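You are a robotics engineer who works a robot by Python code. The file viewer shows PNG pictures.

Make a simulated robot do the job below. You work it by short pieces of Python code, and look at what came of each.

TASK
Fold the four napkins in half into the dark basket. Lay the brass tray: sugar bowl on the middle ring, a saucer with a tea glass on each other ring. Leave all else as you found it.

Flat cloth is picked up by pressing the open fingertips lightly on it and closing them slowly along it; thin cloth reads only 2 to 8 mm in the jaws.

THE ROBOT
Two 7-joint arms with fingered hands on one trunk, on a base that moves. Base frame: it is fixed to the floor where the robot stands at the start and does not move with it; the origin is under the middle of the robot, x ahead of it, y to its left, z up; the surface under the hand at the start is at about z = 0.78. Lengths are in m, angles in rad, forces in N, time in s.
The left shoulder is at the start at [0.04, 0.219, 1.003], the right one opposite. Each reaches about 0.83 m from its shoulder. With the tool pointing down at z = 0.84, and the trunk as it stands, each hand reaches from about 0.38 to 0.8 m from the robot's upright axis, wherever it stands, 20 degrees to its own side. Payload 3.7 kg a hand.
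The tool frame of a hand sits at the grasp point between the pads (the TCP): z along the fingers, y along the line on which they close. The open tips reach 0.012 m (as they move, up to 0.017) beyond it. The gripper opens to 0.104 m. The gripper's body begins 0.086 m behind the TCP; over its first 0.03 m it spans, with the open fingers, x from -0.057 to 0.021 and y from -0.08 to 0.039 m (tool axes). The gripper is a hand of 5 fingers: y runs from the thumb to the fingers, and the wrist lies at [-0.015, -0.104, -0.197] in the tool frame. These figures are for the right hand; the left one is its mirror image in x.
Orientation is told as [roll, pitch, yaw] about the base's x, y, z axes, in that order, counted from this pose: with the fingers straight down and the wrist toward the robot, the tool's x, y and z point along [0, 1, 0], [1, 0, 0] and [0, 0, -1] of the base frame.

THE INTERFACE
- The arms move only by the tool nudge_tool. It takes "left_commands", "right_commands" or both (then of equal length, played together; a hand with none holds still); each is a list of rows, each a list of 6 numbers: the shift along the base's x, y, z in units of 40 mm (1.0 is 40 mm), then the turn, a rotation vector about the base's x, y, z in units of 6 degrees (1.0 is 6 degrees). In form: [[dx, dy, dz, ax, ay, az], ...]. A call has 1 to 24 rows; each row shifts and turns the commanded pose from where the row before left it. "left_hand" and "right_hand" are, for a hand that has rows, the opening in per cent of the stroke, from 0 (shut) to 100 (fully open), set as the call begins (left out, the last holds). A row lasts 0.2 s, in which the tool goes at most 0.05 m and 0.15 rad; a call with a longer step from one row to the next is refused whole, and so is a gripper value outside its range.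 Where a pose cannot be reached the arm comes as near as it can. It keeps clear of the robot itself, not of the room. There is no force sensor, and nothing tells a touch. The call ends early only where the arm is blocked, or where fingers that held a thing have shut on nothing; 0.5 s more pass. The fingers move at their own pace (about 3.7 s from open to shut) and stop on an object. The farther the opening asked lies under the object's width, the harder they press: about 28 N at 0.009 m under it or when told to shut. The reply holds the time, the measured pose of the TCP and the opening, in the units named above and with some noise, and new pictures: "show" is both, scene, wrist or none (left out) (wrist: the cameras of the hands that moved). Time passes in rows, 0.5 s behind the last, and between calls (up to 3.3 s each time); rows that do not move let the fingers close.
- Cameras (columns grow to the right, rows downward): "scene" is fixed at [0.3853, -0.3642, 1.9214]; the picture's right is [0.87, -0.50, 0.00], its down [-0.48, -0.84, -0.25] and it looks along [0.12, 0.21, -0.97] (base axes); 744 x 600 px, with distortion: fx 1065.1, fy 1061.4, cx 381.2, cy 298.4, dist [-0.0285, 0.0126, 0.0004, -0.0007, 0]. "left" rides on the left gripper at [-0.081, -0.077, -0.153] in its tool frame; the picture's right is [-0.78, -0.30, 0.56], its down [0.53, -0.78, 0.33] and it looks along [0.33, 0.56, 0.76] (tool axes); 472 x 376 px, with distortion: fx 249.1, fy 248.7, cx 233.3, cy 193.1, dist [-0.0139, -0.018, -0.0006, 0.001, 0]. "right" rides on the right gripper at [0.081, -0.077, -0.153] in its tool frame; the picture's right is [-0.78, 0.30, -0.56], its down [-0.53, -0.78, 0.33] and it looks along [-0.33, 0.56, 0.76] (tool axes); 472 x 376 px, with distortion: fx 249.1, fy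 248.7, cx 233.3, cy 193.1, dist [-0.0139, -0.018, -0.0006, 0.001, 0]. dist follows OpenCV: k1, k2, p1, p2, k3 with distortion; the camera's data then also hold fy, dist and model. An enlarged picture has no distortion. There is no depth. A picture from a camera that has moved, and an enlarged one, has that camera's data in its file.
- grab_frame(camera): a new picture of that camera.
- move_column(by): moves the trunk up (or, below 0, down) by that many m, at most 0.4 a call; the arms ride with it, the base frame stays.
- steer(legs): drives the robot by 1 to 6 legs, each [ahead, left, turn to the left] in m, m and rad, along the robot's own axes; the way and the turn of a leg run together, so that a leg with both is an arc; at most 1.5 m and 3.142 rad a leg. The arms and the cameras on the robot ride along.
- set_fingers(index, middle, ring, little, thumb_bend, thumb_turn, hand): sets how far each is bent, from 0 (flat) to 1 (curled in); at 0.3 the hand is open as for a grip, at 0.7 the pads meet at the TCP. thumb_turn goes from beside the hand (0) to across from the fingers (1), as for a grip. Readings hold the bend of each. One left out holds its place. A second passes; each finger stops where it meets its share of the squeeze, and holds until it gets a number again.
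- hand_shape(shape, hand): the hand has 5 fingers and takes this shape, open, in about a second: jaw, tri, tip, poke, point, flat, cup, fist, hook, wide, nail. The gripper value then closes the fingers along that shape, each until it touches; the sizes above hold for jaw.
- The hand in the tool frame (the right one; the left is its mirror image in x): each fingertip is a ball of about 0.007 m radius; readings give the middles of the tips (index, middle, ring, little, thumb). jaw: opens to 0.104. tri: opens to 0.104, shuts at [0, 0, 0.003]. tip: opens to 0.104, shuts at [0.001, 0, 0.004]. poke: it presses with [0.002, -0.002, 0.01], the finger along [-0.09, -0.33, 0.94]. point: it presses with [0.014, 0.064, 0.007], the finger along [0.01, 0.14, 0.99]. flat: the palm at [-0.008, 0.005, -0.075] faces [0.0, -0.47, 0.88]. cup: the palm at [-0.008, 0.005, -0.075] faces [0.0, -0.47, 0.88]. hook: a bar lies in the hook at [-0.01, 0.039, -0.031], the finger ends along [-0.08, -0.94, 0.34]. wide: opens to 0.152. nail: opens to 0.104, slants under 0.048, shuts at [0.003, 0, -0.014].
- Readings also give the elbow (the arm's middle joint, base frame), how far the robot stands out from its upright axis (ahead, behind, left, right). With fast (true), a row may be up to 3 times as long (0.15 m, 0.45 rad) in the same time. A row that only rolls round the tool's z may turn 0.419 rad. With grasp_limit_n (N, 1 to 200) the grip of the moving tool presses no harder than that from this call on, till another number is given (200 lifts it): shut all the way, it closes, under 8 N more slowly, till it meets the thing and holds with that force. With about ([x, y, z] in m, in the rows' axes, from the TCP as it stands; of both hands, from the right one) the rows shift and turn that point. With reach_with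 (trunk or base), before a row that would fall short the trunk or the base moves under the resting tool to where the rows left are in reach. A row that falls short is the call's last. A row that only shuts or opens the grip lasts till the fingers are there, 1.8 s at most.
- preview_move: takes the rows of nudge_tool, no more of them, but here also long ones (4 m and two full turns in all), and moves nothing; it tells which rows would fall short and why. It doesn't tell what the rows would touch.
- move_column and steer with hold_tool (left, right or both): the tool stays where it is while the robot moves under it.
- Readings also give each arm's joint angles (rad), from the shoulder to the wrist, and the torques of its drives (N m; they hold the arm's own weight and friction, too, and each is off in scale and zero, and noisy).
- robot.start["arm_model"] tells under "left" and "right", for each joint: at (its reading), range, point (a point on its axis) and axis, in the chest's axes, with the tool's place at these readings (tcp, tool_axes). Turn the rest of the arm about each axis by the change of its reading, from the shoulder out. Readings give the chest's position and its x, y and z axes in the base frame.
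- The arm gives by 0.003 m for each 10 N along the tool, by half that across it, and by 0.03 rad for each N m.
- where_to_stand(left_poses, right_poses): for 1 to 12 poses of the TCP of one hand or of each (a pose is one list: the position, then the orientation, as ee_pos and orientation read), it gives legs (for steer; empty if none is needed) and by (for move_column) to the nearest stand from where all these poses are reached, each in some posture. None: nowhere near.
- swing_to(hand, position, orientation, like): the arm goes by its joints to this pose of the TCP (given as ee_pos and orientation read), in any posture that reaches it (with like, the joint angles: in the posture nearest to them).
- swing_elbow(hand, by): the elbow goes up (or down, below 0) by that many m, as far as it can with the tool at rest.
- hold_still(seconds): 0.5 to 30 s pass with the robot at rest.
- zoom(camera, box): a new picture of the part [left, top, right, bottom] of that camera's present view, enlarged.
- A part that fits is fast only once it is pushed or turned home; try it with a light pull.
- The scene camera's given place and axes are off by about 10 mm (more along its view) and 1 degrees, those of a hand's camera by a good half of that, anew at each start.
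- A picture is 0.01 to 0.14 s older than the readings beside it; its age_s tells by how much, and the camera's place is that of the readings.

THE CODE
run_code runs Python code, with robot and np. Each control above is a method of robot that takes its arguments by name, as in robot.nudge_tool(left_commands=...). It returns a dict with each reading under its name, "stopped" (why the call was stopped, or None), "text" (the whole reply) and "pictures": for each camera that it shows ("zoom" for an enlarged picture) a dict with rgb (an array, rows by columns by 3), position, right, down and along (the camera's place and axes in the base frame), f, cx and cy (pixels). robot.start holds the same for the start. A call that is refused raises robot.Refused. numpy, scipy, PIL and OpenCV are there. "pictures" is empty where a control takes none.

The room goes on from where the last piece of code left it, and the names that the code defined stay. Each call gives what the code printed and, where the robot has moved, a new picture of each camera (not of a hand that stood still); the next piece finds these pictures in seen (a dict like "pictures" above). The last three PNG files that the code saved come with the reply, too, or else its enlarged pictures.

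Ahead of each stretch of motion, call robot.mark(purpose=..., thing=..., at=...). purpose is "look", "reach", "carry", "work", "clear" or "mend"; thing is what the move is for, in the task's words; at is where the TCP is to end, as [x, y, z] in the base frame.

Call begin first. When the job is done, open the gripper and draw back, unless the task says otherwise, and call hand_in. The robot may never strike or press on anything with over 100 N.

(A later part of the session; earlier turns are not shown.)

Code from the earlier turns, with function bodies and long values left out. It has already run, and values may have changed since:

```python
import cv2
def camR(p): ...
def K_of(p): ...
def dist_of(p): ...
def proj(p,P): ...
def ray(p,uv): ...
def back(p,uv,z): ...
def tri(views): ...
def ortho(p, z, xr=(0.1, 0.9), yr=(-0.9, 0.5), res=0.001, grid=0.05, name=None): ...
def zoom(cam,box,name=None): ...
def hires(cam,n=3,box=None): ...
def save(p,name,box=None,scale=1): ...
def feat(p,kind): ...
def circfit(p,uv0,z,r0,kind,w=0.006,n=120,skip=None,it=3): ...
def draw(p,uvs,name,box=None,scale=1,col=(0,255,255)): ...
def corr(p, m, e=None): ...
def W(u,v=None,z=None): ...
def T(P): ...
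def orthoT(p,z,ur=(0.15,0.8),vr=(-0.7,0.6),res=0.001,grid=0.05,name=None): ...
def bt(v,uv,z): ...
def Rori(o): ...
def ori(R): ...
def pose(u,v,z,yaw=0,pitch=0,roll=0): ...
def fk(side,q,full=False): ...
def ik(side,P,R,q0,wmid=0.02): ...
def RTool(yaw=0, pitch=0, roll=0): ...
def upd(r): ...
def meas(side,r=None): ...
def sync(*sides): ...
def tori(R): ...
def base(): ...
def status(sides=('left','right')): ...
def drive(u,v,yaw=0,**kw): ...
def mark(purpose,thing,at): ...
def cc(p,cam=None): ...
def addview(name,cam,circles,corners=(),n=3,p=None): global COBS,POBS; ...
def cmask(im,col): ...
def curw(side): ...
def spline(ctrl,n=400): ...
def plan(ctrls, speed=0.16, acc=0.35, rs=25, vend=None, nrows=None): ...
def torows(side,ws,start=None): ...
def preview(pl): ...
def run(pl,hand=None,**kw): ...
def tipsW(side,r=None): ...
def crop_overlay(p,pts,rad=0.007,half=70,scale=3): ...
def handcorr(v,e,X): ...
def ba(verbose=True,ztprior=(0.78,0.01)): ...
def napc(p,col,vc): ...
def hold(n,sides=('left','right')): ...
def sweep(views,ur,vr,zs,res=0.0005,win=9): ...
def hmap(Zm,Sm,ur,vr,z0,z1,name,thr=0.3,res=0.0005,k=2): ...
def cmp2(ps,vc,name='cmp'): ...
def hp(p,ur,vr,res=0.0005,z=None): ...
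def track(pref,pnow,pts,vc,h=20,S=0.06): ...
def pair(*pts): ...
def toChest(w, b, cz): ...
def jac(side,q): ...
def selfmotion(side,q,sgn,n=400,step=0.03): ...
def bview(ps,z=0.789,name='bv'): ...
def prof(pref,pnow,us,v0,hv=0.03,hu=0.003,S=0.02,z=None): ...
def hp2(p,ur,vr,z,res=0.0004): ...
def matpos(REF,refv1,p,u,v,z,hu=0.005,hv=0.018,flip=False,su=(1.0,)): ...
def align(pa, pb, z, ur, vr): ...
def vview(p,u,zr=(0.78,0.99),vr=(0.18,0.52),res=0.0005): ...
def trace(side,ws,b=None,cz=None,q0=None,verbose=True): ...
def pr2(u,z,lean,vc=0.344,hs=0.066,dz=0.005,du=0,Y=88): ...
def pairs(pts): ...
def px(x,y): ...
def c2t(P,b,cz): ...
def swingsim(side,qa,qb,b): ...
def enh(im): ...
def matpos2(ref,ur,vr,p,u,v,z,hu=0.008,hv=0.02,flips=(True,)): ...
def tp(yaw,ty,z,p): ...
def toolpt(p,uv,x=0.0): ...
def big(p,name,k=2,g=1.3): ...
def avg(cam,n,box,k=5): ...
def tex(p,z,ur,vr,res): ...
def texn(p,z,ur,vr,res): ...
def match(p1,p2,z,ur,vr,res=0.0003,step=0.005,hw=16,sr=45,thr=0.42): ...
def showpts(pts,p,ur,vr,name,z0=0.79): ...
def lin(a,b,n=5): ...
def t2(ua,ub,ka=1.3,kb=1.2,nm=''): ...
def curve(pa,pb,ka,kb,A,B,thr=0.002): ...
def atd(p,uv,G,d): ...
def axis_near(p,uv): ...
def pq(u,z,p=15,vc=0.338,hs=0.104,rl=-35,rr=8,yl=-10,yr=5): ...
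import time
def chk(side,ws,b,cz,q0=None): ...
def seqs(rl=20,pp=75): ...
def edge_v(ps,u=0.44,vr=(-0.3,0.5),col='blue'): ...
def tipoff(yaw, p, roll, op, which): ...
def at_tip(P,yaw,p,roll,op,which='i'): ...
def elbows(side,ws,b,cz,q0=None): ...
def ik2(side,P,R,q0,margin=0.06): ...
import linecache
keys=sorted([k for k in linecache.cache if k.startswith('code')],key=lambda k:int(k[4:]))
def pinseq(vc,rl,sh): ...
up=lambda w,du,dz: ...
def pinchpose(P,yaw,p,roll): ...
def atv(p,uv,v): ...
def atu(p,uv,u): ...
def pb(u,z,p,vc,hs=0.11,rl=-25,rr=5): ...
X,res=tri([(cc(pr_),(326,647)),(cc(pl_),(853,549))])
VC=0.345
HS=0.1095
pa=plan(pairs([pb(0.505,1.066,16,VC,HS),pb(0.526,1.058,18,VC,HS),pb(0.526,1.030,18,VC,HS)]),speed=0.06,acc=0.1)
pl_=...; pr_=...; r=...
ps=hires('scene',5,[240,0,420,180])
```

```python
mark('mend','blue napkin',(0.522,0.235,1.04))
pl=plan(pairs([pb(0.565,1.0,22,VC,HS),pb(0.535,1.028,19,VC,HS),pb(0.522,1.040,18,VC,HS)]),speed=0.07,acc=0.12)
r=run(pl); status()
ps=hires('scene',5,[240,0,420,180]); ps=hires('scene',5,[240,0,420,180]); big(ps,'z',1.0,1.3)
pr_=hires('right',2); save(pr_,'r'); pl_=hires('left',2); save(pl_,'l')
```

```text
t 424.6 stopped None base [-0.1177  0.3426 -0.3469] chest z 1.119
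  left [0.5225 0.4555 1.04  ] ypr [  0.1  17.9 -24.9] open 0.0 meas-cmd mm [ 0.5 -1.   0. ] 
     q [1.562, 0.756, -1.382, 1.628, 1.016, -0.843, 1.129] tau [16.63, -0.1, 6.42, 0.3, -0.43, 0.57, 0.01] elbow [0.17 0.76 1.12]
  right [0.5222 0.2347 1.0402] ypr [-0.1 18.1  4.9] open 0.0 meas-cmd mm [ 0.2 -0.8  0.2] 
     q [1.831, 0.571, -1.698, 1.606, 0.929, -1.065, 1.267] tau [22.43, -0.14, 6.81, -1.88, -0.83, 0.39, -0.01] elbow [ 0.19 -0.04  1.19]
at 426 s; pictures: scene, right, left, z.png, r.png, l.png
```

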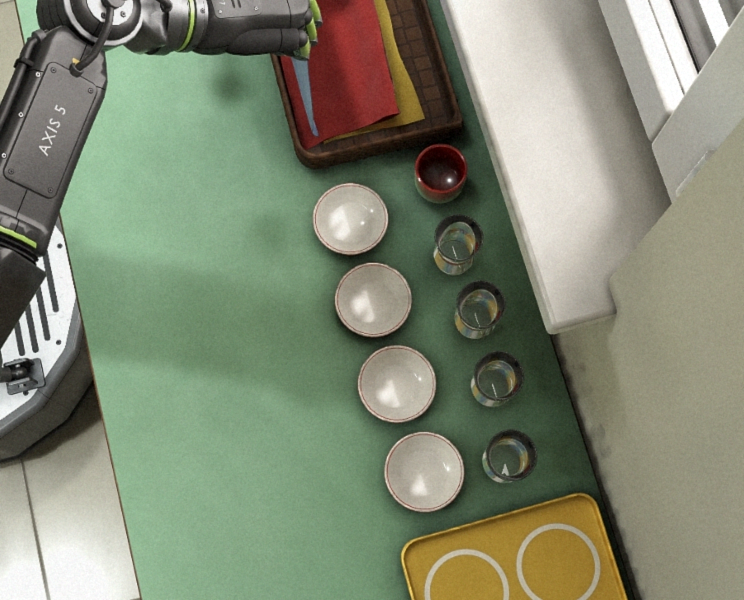

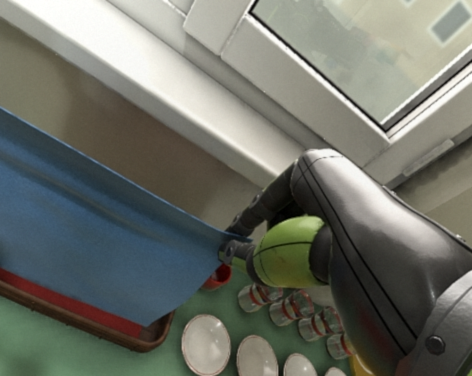

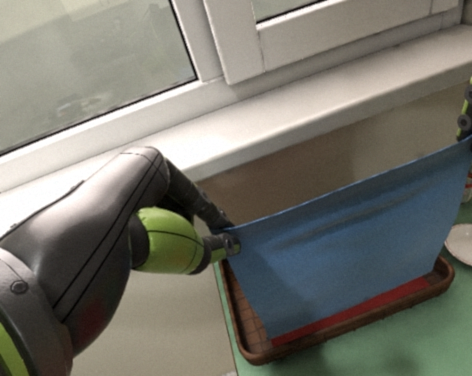

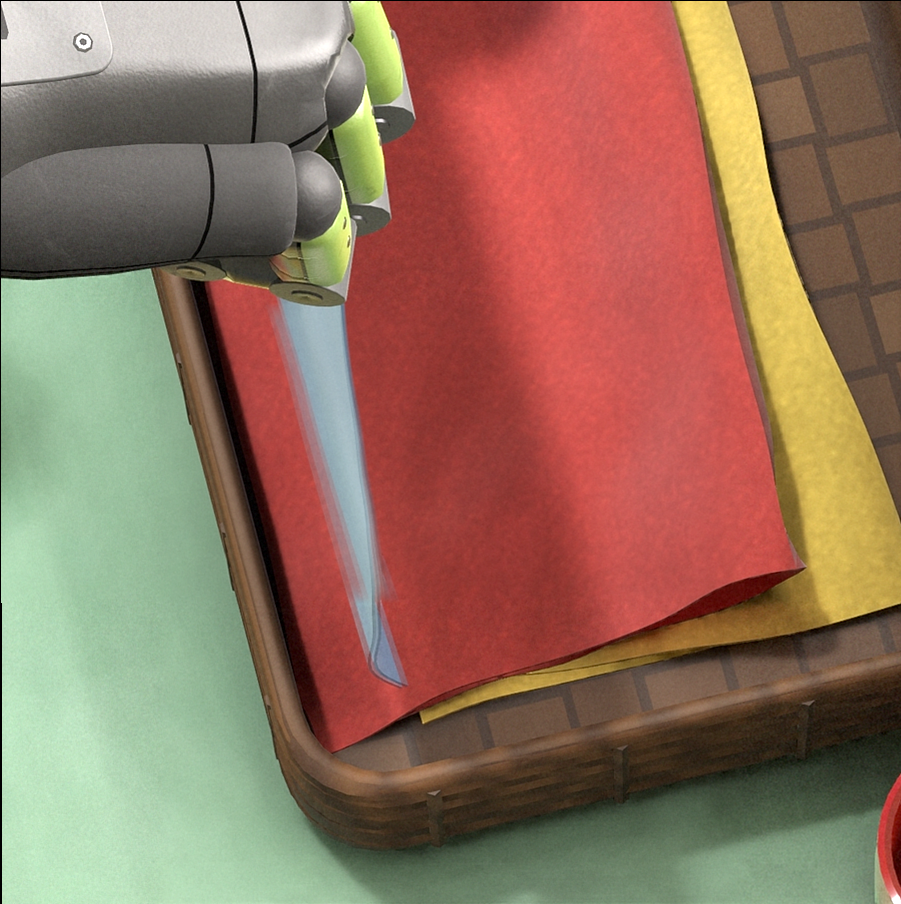

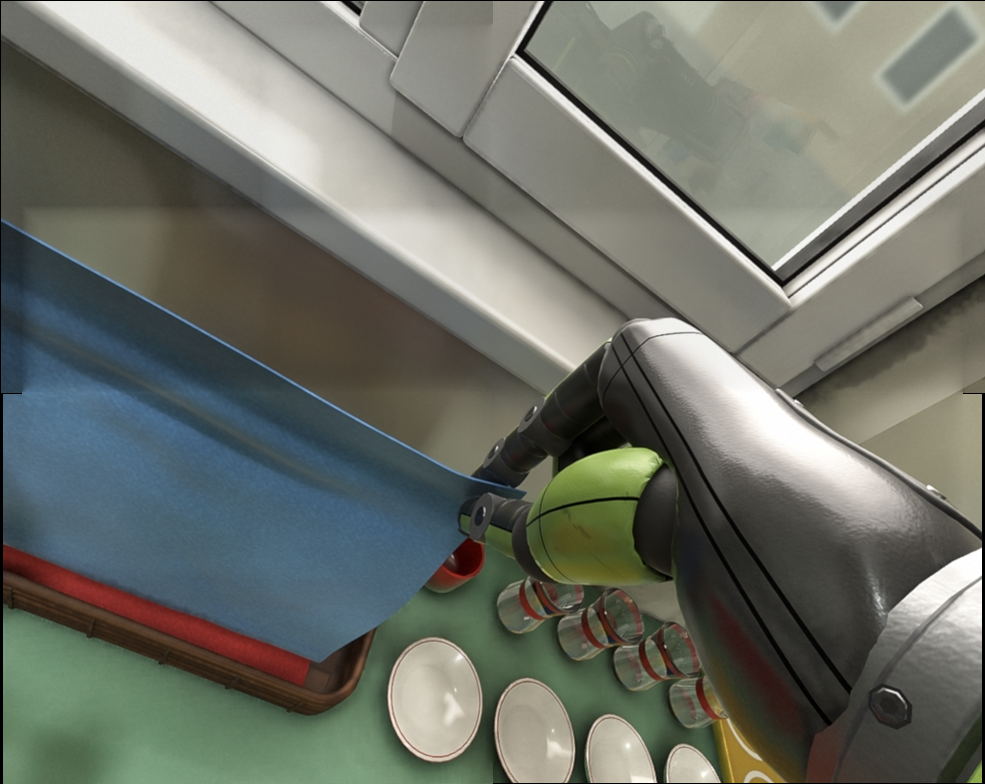

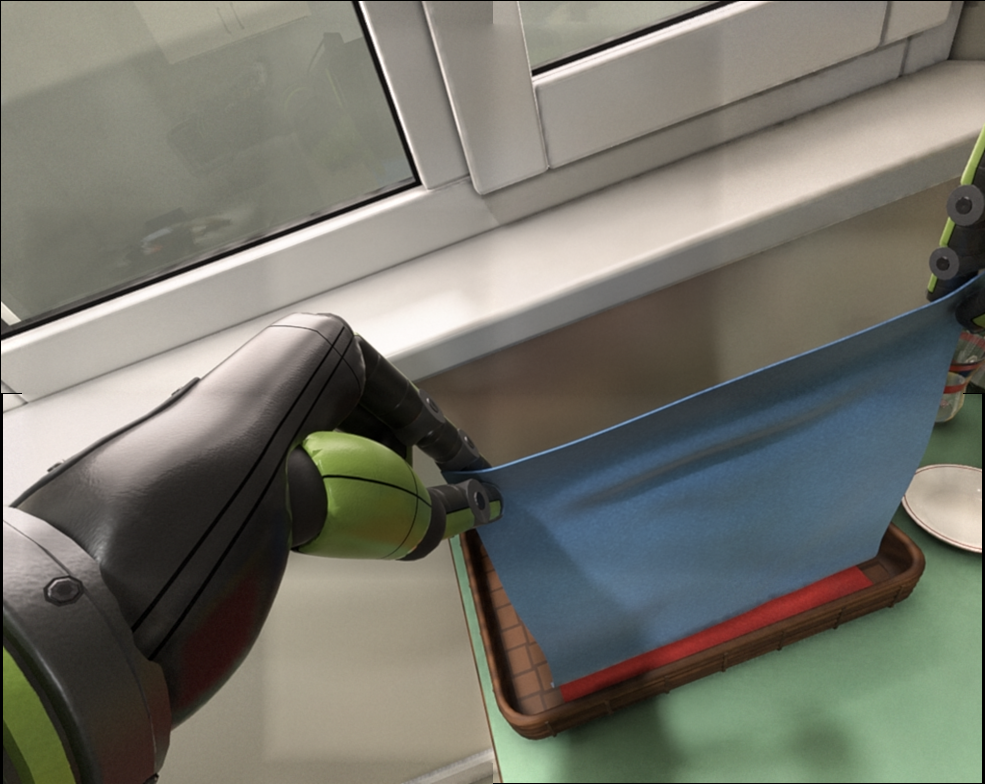

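```python
pr_=hires('right',3,[0,240,200,350]); pl_=hires('left',3,[250,240,460,360]); big(pr_,'r',1.0,1.6); big(pl_,'l',1.0,1.6)
def lowedge(p,vs,u):
    # lowest blue point of the hanging cloth in the plane at u
    out=[]; c_=cc(p); zs=np.arange(0.86,0.78,-0.0004)
    for v in vs:
        uv=proj(c_,W(np.c_[np.full(len(zs),u),np.full(len(zs),v),zs])).astype(np.float32)
        px=cv2.remap(p['rgb'],uv[:,:1],uv[:,1:],cv2.INTER_LINEAR)[:,0].astype(float)
        m_=px[:,2]>px[:,0]+5; out.append(zs[np.argmin(m_)] if m_[0] else np.nan)
    return np.round(out,4)
vs=np.arange(0.23,0.46,0.02); print(vs)
for u in (0.524,0.530): print(u,'R',lowedge(pr_,vs,u),'\n   L',lowedge(pl_,vs,u))
```

```text
[0.23 0.25 0.27 0.29 0.31 0.33 0.35 0.37 0.39 0.41 0.43 0.45]
0.524 R [0.8164 0.816  0.814  0.8128 0.8112 0.8084 0.8072 0.806  0.8064 0.8068    nan    nan] 
   L [0.8168 0.8176 0.8156 0.8156 0.8136 0.8116 0.8108 0.8108 0.8116 0.8128 0.8124 0.814 ]
0.53 R [0.7988 0.7984 0.796  0.7952 0.7936 0.7908 0.7892 0.788  0.7884 0.7888    nan    nan] 
   L [0.8016 0.8008 0.7984 0.7992 0.7964 0.7948 0.794  0.7944 0.7956 0.7964 0.796  0.7972]
at 426 s; pictures: r.png, l.png
```

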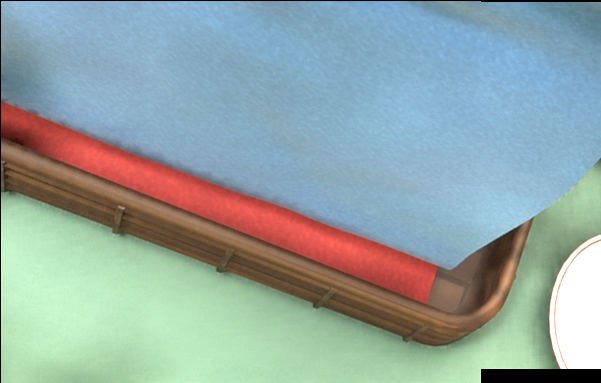

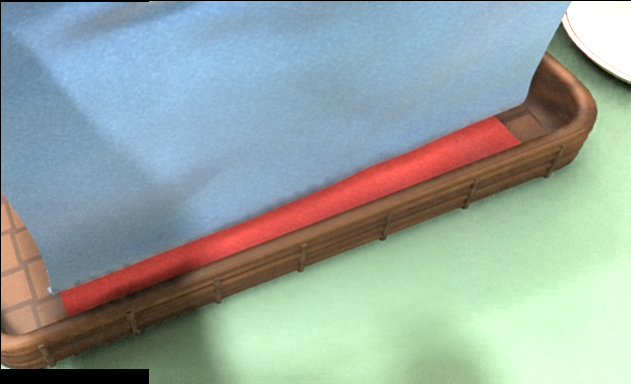

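```python
def sim2d(paths,var,T_=None,dt=4e-4,zs=0.7925,rim=True,snap=None):
    # paths: list of arrays (t,u,z); var: list of (hang length, curl deg, mu, c)
    n=15; K=[(i,j) for i in range(len(paths)) for j in range(len(var))]; M=len(K); V=np.array([var[j] for i,j in K])
    ds=V[:,0]/n; mu=V[:,2]; kb=9.81*V[:,3]**3/ds**2
    rest=np.zeros((M,n-1)); rest[:,-1]=np.radians(V[:,1])*0.75; rest[:,-2]=np.radians(V[:,1])*0.25
    T_=T_ or max(p[-1,0] for p in paths)+0.5; ts=np.arange(0,T_,dt)
    H=np.stack([np.c_[np.interp(ts,p[:,0],p[:,1]),np.interp(ts,p[:,0],p[:,2])] for p in paths])[[i for i,j in K]]
    ang=np.c_[np.zeros(M),np.cumsum(rest,1)]
    X=np.zeros((M,n+1,2)); X[:,0]=H[:,0]; X[:,1:,0]=X[:,:1,0]+np.cumsum(np.sin(ang)*ds[:,None],1); X[:,1:,1]=X[:,:1,1]-np.cumsum(np.cos(ang)*ds[:,None],1)
    Vv=np.zeros_like(X); mi=np.ones(n+1); mi[-1]=2
    for k in range(len(ts)):
        d=np.diff(X,axis=1); l=np.linalg.norm(d,axis=2); t=d/l[...,None]; nn=np.stack([-t[...,1],t[...,0]],-1); dv=np.diff(Vv,axis=1)
        f=(1e6*(l-ds[:,None])+200*(dv*t).sum(2))[...,None]*t
        th=np.arctan2(t[:,:-1,0]*t[:,1:,1]-t[:,:-1,1]*t[:,1:,0],(t[:,:-1]*t[:,1:]).sum(2)); om=(dv*nn).sum(2)/l
        mo=kb[:,None]*(th-rest+0.01*np.diff(om,axis=1)); tq=np.zeros((M,n)); tq[:,:-1]+=mo; tq[:,1:]-=mo
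        f=f-(tq/l)[...,None]*nn
        F=np.zeros_like(X); F[:,:-1]+=f; F[:,1:]-=f
        Vv+=dt*(F*mi[None,:,None]+[0,-9.81]-1.5*Vv)
        pen=(zs-X[...,1])/dt-Vv[...,1]; j=np.maximum(pen,0); Vv[...,1]+=j; Vv[...,0]-=np.clip(Vv[...,0],-mu[:,None]*j,mu[:,None]*j)
        X+=dt*Vv; Vv[:,0]=(H[:,k]-H[:,max(k-1,0)])/dt; X[:,0]=H[:,k]
    return X.reshape(len(paths),len(var),n+1,2)
def tpath(pts,speed=0.06,acc=0.1):
    c_=spline(pts); d=np.linalg.norm(np.diff(c_,axis=0),axis=1)+1e-9; s=np.r_[0,np.cumsum(d)]; sm=(s[1:]+s[:-1])/2
    v=np.minimum(speed,np.minimum(np.sqrt(2*acc*sm),np.sqrt(2*acc*(s[-1]-sm)))); return np.c_[np.r_[0,np.cumsum(d/v)],c_]
endp=(0.59,0.965)
cands={'old':[(0.526,1.036),(0.527,1.0125),(0.562,0.9975),endp],
 'A':[(0.522,1.04),(0.522,1.024),(0.560,1.016),endp],
 'B':[(0.522,1.04),(0.512,1.036),(0.512,1.021),(0.555,1.016),endp],
 'C':[(0.522,1.04),(0.520,1.020),(0.560,1.012),endp],
 'D':[(0.522,1.04),(0.512,1.036),(0.512,1.024),(0.550,1.020),(0.565,1.005),endp]}
var=[(h,cu,mu,0.013) for mu in (0.6,1.0) for cu in (0,30) for h in (0.226,0.2305,0.235)]
t_=time.time(); X=sim2d([tpath(p) for p in cands.values()],var); print(time.time()-t_)
def show2(X,names):
    for nm,x in zip(names,X): print(nm,' '.join(('%.3f'%v[-1,0])+('T' if v[-1,0]>v[-4:-1,0].min()+0.002 else ' ') for v in x))
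print([v[:3] for v in var]); show2(X,cands)
```

```text
1.3111889362335205
[(0.226, 0, 0.6), (0.2305, 0, 0.6), (0.235, 0, 0.6), (0.226, 30, 0.6), (0.2305, 30, 0.6), (0.235, 30, 0.6), (0.226, 0, 1.0), (0.2305, 0, 1.0), (0.235, 0, 1.0), (0.226, 30, 1.0), (0.2305, 30, 1.0), (0.235, 30, 1.0)]
old 0.527  0.526  0.527  0.526T 0.528T 0.529T 0.527  0.526  0.527  0.526T 0.528T 0.529T
A 0.538  0.527  0.524  0.542T 0.529T 0.525T 0.537  0.526  0.523  0.541T 0.529T 0.524T
B 0.527  0.526  0.526  0.524  0.520  0.522  0.526  0.523  0.524  0.524  0.518  0.519 
C 0.527  0.524  0.521T 0.528T 0.528  0.524T 0.526  0.523  0.521T 0.528T 0.526  0.524T
D 0.553  0.525  0.528  0.556T 0.520  0.521  0.553  0.523  0.525  0.556T 0.519  0.519
at 426 s; pictures: none, as the robot has not moved
```

```python
cands={}
for u0 in (0.512,0.516):
  for z0 in (1.022,1.019):
    for u1,z1 in ((0.555,1.016),(0.565,1.016),(0.56,1.019),(0.57,1.012)):
        cands[f'{u0} {z0} {u1} {z1}']=[(0.522,1.04),(u0,1.036),(u0,z0),(u1,z1),endp]
var=[(h,cu,mu,0.013) for mu,cu in ((0.6,45),(1.0,45),(0.8,20)) for h in (0.224,0.227,0.231,0.235,0.238)]
X=sim2d([tpath(p) for p in cands.values()],var); show2(X,cands)
```

```text
0.512 1.022 0.555 1.016 0.554T 0.521  0.518  0.519  0.519T 0.554T 0.521  0.517  0.516  0.514T 0.549T 0.522  0.519  0.521  0.516T
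0.512 1.022 0.565 1.016 0.556T 0.536T 0.517  0.518  0.520  0.556T 0.533T 0.515  0.515  0.518  0.554T 0.528  0.520  0.521  0.518 
0.512 1.022 0.56 1.019 0.557T 0.555T 0.516  0.517  0.521  0.557T 0.555T 0.515  0.515  0.518  0.524  0.546T 0.520  0.521  0.522 
0.512 1.022 0.57 1.012 0.554T 0.520  0.519  0.520  0.518  0.554T 0.520  0.517  0.517  0.517  0.549T 0.521  0.520  0.523  0.519 
0.512 1.019 0.555 1.016 0.551T 0.515  0.523  0.521  0.519T 0.551T 0.514  0.521  0.518  0.515T 0.541T 0.518  0.521  0.521  0.517T
0.512 1.019 0.565 1.016 0.553T 0.518  0.521  0.520  0.512  0.552T 0.516  0.519  0.517  0.511  0.549T 0.520  0.522  0.523  0.516T
0.512 1.019 0.56 1.019 0.555T 0.523  0.519  0.518  0.518T 0.555T 0.522  0.517  0.516  0.515T 0.553T 0.524  0.522  0.522  0.516T
0.512 1.019 0.57 1.012 0.534T 0.520  0.525  0.523  0.519  0.537  0.514  0.522  0.519  0.518  0.527  0.519  0.523  0.526  0.519 
0.516 1.022 0.555 1.016 0.552T 0.521  0.526  0.522  0.522T 0.551T 0.521  0.524  0.520  0.520T 0.545T 0.522  0.525  0.522  0.520T
0.516 1.022 0.565 1.016 0.560T 0.533  0.523  0.524  0.523T 0.560T 0.531  0.521  0.522  0.520T 0.557T 0.529  0.525  0.528  0.519T
0.516 1.022 0.56 1.019 0.560T 0.550T 0.521  0.523  0.523T 0.560T 0.549T 0.520  0.521  0.520T 0.558T 0.541  0.523  0.527  0.519T
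0.516 1.022 0.57 1.012 0.559T 0.522  0.527  0.528  0.524T 0.559T 0.522  0.524  0.524  0.520T 0.547  0.523  0.526  0.528  0.519T
0.516 1.019 0.555 1.016 0.544T 0.519  0.522  0.521  0.522T 0.543T 0.519  0.520  0.519  0.520T 0.534  0.520  0.524  0.521  0.520T
0.516 1.019 0.565 1.016 0.557T 0.522  0.522  0.526  0.524T 0.557T 0.521  0.520  0.523  0.520T 0.550T 0.524  0.525  0.529  0.519T
0.516 1.019 0.56 1.019 0.558T 0.525  0.522  0.524  0.524T 0.558T 0.524  0.520  0.522  0.520T 0.555T 0.527  0.526  0.528  0.519T
0.516 1.019 0.57 1.012 0.539  0.520  0.523  0.526  0.526T 0.535  0.520  0.520  0.523  0.520T 0.529  0.523  0.525  0.525  0.519T
at 426 s; pictures: none, as the robot has not moved
```

```python
def pb2(u,z,p,dzr=0.0,vc=None,hs=None,rl=-25,rr=5):
    a_,b_=pb(u,z,p,vc or VC,hs or HS,rl,rr); return a_,(b_[0],b_[1],b_[2]+dzr)+b_[3:]
mark('work','blue napkin',(0.59,0.235,0.965))
pl=plan(pairs([pb2(0.5125,1.036,18,-0.002),pb2(0.5125,1.019,18,-0.003),pb2(0.569,1.012,22,-0.003),pb2(0.589,0.965,24,0)]),speed=0.05,acc=0.1)
print(pl['left'][:,[0,2]].round(4).tolist())
r=run(pl); status()
ps=hires('scene',5,[240,0,420,180]); big(ps,'z',1.0,1.3)
pr_=hires('right',2); pl_=hires('left',2); bview([pl_,pr_],z=0.7925)
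```

```text
[[0.5201, 1.0391], [0.5158, 1.0359], [0.5125, 1.0283], [0.5177, 1.0211], [0.5268, 1.0179], [0.5364, 1.0161], [0.5461, 1.0144], [0.5551, 1.0106], [0.563, 1.0049], [0.5698, 0.9979], [0.5757, 0.9901], [0.5808, 0.9818], [0.5852, 0.9734], [0.5879, 0.9675], [0.589, 0.965]]
t 428.9 stopped None base [-0.1177  0.3426 -0.3469] chest z 1.1181
  left [0.5894 0.4554 0.9649] ypr [  0.1  24.  -25.2] open 0.0 meas-cmd mm [ 0.4 -1.1 -0.1] 
     q [1.4, 0.635, -1.41, 1.36, 0.824, -0.559, 1.108] tau [18.2, 0.74, 6.13, 0.6, -0.34, 0.57, 0.01] elbow [0.19 0.73 1.08]
  right [0.5887 0.235  0.9649] ypr [ 0.1 24.1  5. ] open 0.0 meas-cmd mm [-0.3 -0.5 -0.1] 
     q [1.642, 0.476, -1.738, 1.372, 0.656, -0.843, 1.354] tau [23.42, 0.56, 6.46, -0.66, -0.94, 0.22, 0.08] elbow [ 0.21 -0.01  1.14]
at 430 s; pictures: scene, right, left, z.png, bv.png
```

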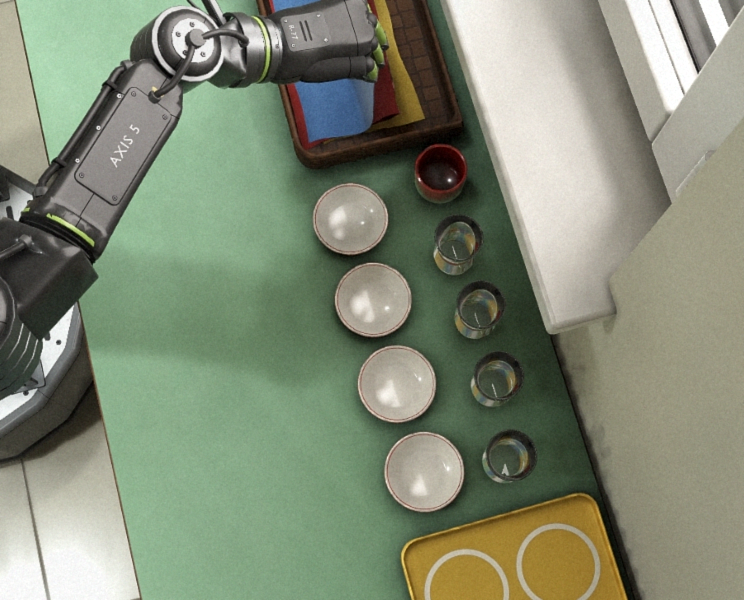

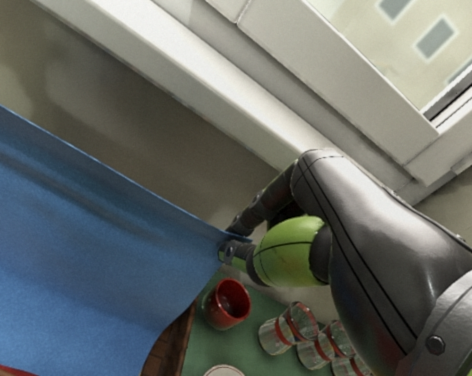

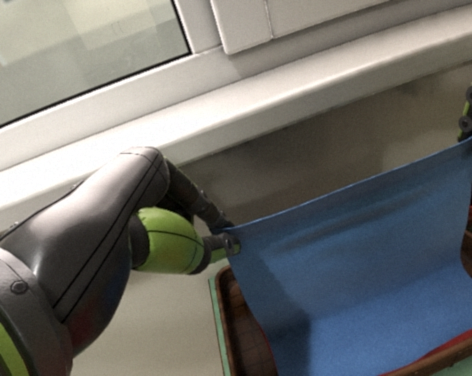

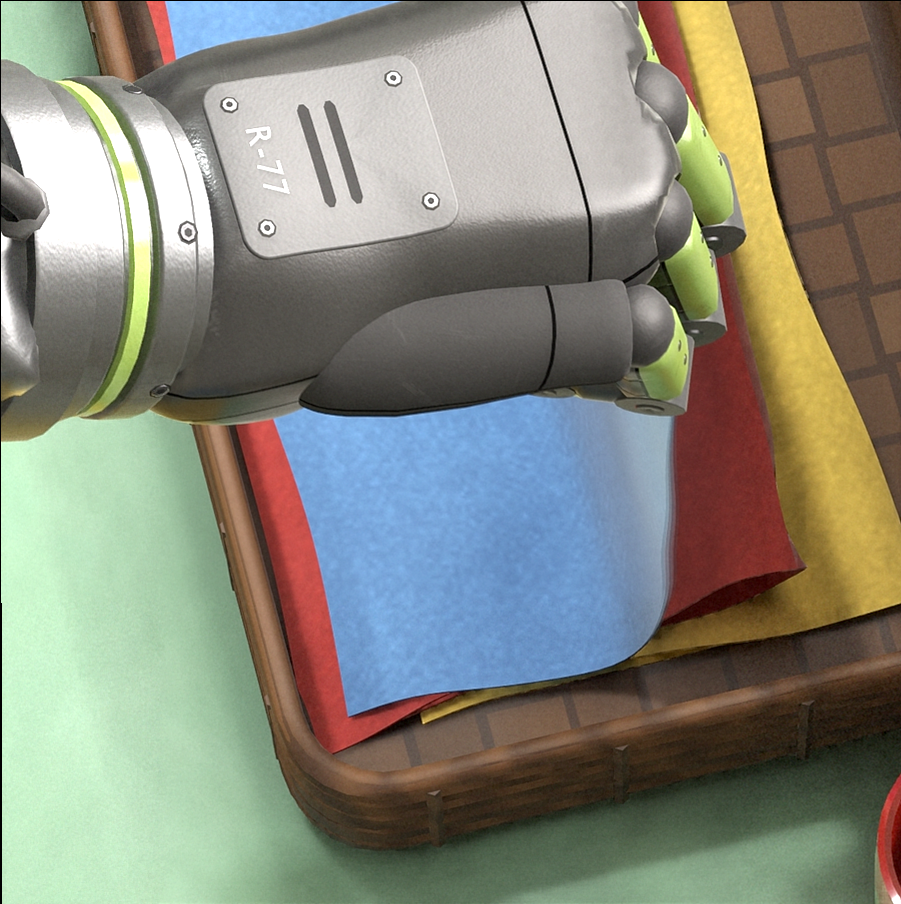

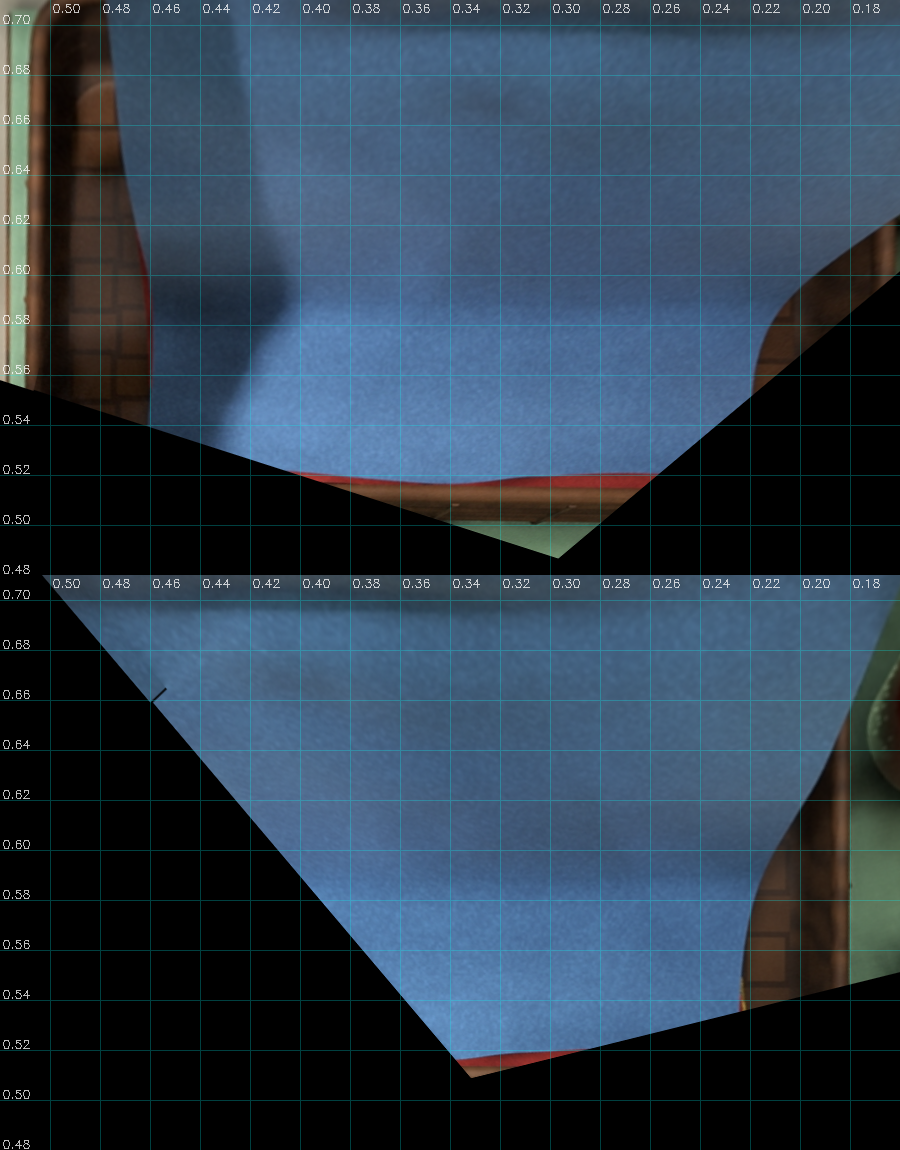

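```python
mark('work','blue napkin',(0.553,0.232,0.834))
p1=plan(pairs([pb2(0.612,0.913,25,vc=0.344),pb2(0.640,0.872,25,vc=0.343)]),speed=0.07,acc=0.12)
r=preview(p1)
if 'every row' in r['text']:
    r=run(p1)
    pl=plan(pairs([pb2(0.612,0.867,18,vc=0.342),pb2(0.570,0.854,8,vc=0.341),pb2(0.553,0.834,0,vc=0.341)]),speed=0.07,acc=0.12)
    r=preview(pl)
    if 'every row' in r['text']: run(pl)
    status()
    ps=hires('scene',5,[240,0,420,180]); big(ps,'z',1.0,1.3)
    pr_=hires('right',2); pl_=hires('left',2); save(pl_,'l'); bview([pl_,pr_],z=0.794)
```

```text
preview rows 11 : every row is in reach
left fingertips at the last pose, as now bent (base frame): [[0.74, 0.273, 0.871], [0.72, 0.315, 0.915], [0.723, 0.333, 0.915], [0.725, 0.346, 0.913], [0.729, 0.278, 0.866]]
right fingertips at the last pose, as now bent (base frame): [[0.687, 0.064, 0.871], [0.649, 0.057, 0.924], [0.641, 0.042, 0.928], [0.635, 0.031, 0.931], [0.674, 0.066, 0.866]]
preview rows 10 : every row is in reach
left fingertips at the last pose, as now bent (base frame): [[0.654, 0.293, 0.83], [0.655, 0.33, 0.883], [0.658, 0.348, 0.884], [0.659, 0.36, 0.882], [0.642, 0.298, 0.831]]
right fingertips at the last pose, as now bent (base frame): [[0.601, 0.084, 0.829], [0.588, 0.071, 0.892], [0.582, 0.055, 0.898], [0.578, 0.044, 0.902], [0.587, 0.086, 0.83]]
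t 434.7 stopped None base [-0.1177  0.3426 -0.3469] chest z 1.1181
  left [0.5538 0.4515 0.8339] ypr [ -0.1  -0.1 -25.1] open 0.0 meas-cmd mm [ 0.8 -1.  -0.1] 
     q [1.375, 0.531, -1.592, 1.138, 1.337, -0.635, 0.845] tau [18.1, 0.51, 5.09, 0.67, -0.19, 0.68, 0.03] elbow [0.2  0.7  1.06]
  right [0.5537 0.2308 0.8338] ypr [-0.1  0.3  5.2] open 0.0 meas-cmd mm [ 0.7 -0.7 -0.2] 
     q [1.531, 0.374, -1.813, 1.124, 1.143, -0.827, 1.025] tau [24.22, 0.59, 5.29, -0.64, -0.66, 0.35, 0.05] elbow [0.22 0.02 1.1 ]
at 435 s; pictures: scene, right, left, z.png, l.png, bv.png
```

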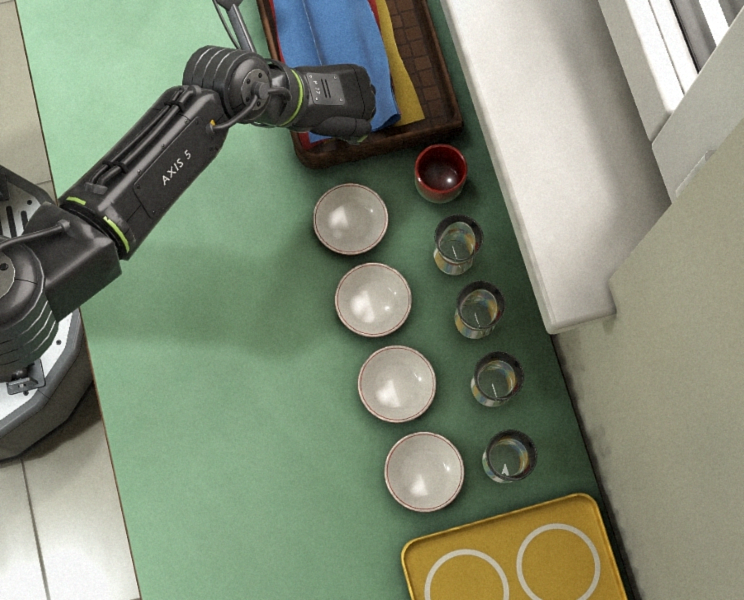

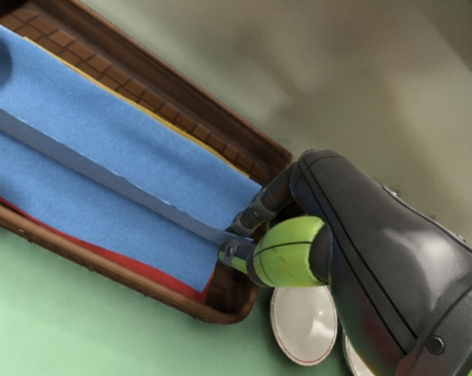

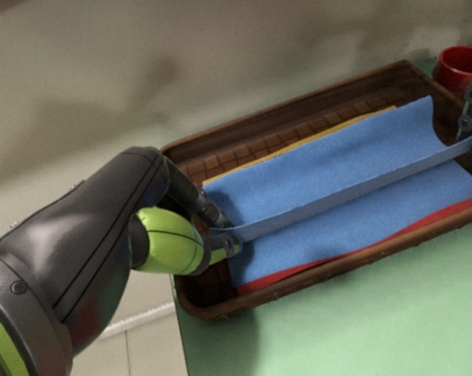

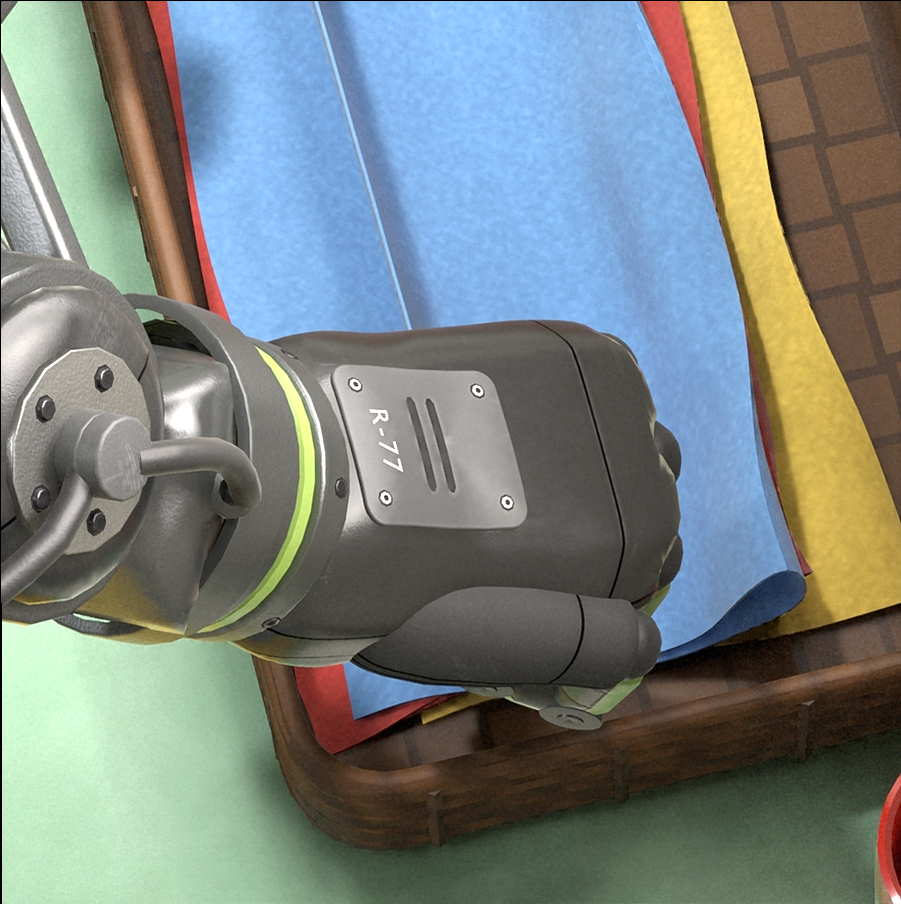

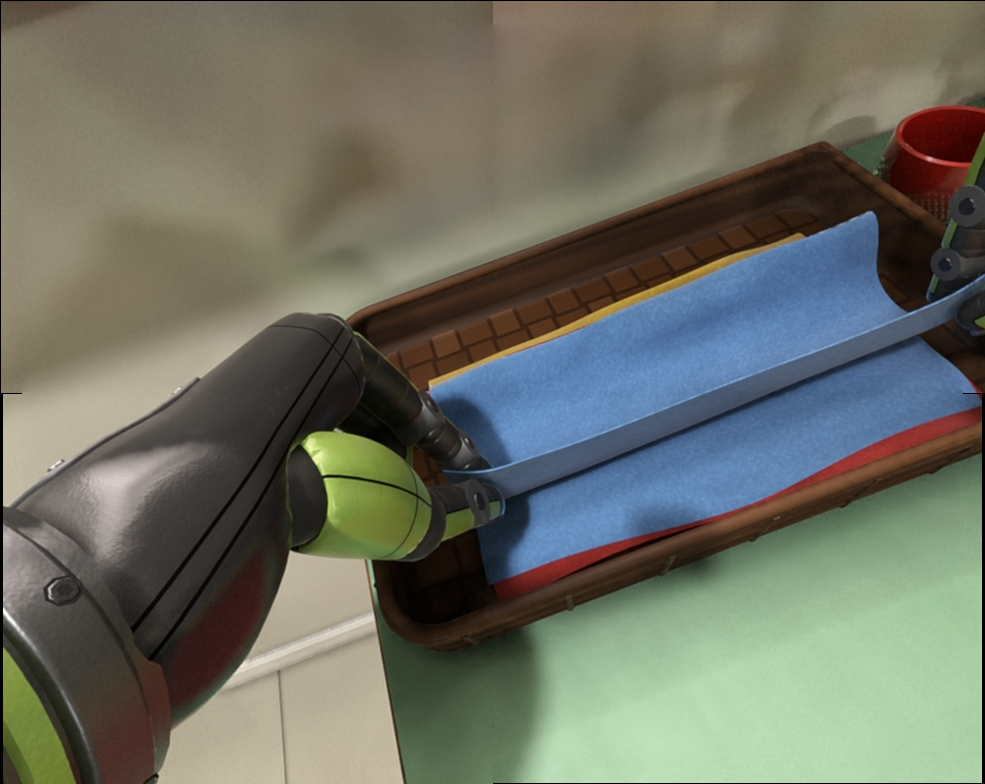

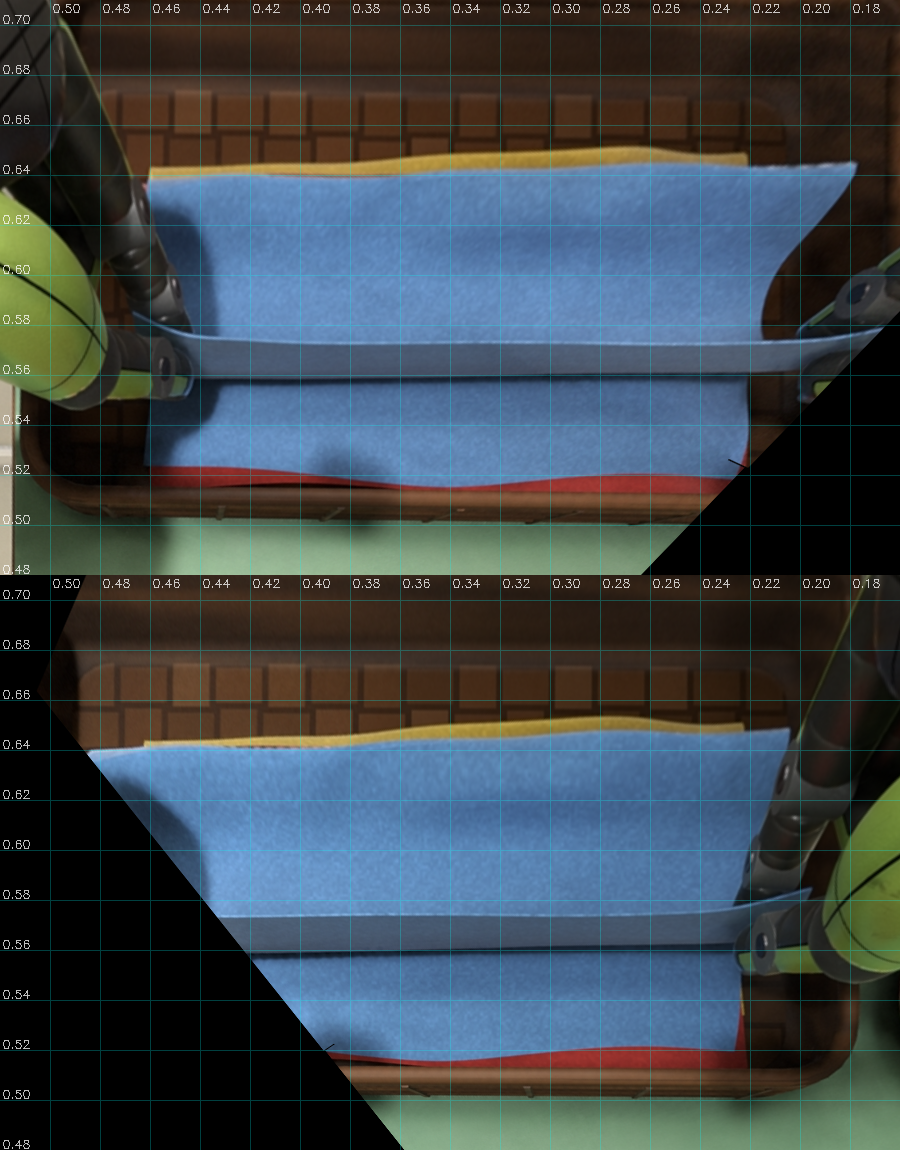

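```python
pl=plan(pairs([pb2(0.550,0.824,-4,vc=0.341)]),nrows=3); run(pl)
mark('clear','blue napkin',(0.53,0.215,0.88))
e_=pairs([pb2(0.546,0.832,-4,vc=0.341,hs=0.112),pb2(0.530,0.880,0,vc=0.341,hs=0.125,rl=-22)])
pl=plan(e_,speed=0.07,acc=0.15); h_=hold(3)
pl={s:np.vstack([h_[s],pl[s]]) for s in pl}
r=run(pl,hand=24); status()
ps=hires('scene',5,[240,0,420,180]); big(ps,'z',1.0,1.3)
pr_=hires('right',2); pl_=hires('left',2); save(pl_,'l'); bview([pl_,pr_],z=0.795)
```

```text
t 438.8 stopped None base [-0.1177  0.3426 -0.3469] chest z 1.1182
  left [0.531  0.4671 0.8801] ypr [  0.2  -0.1 -22. ] open 0.026 meas-cmd mm [ 1.  -0.9  0.1] 
     q [1.478, 0.634, -1.613, 1.332, 1.274, -0.752, 0.96] tau [18.14, 0.27, 6.29, 0.96, -0.12, 0.64, 0.08] elbow [0.19 0.73 1.09]
  right [0.5308 0.2149 0.8799] ypr [-0.1  0.1  4.9] open 0.0282 meas-cmd mm [ 0.8 -1.1 -0.1] 
     q [1.625, 0.483, -1.803, 1.312, 1.155, -0.92, 1.058] tau [24.07, 0.03, 6.03, 0.05, -0.57, 0.55, 0.1] elbow [ 0.21 -0.01  1.13]
at 439 s; pictures: scene, right, left, z.png, l.png, bv.png
```

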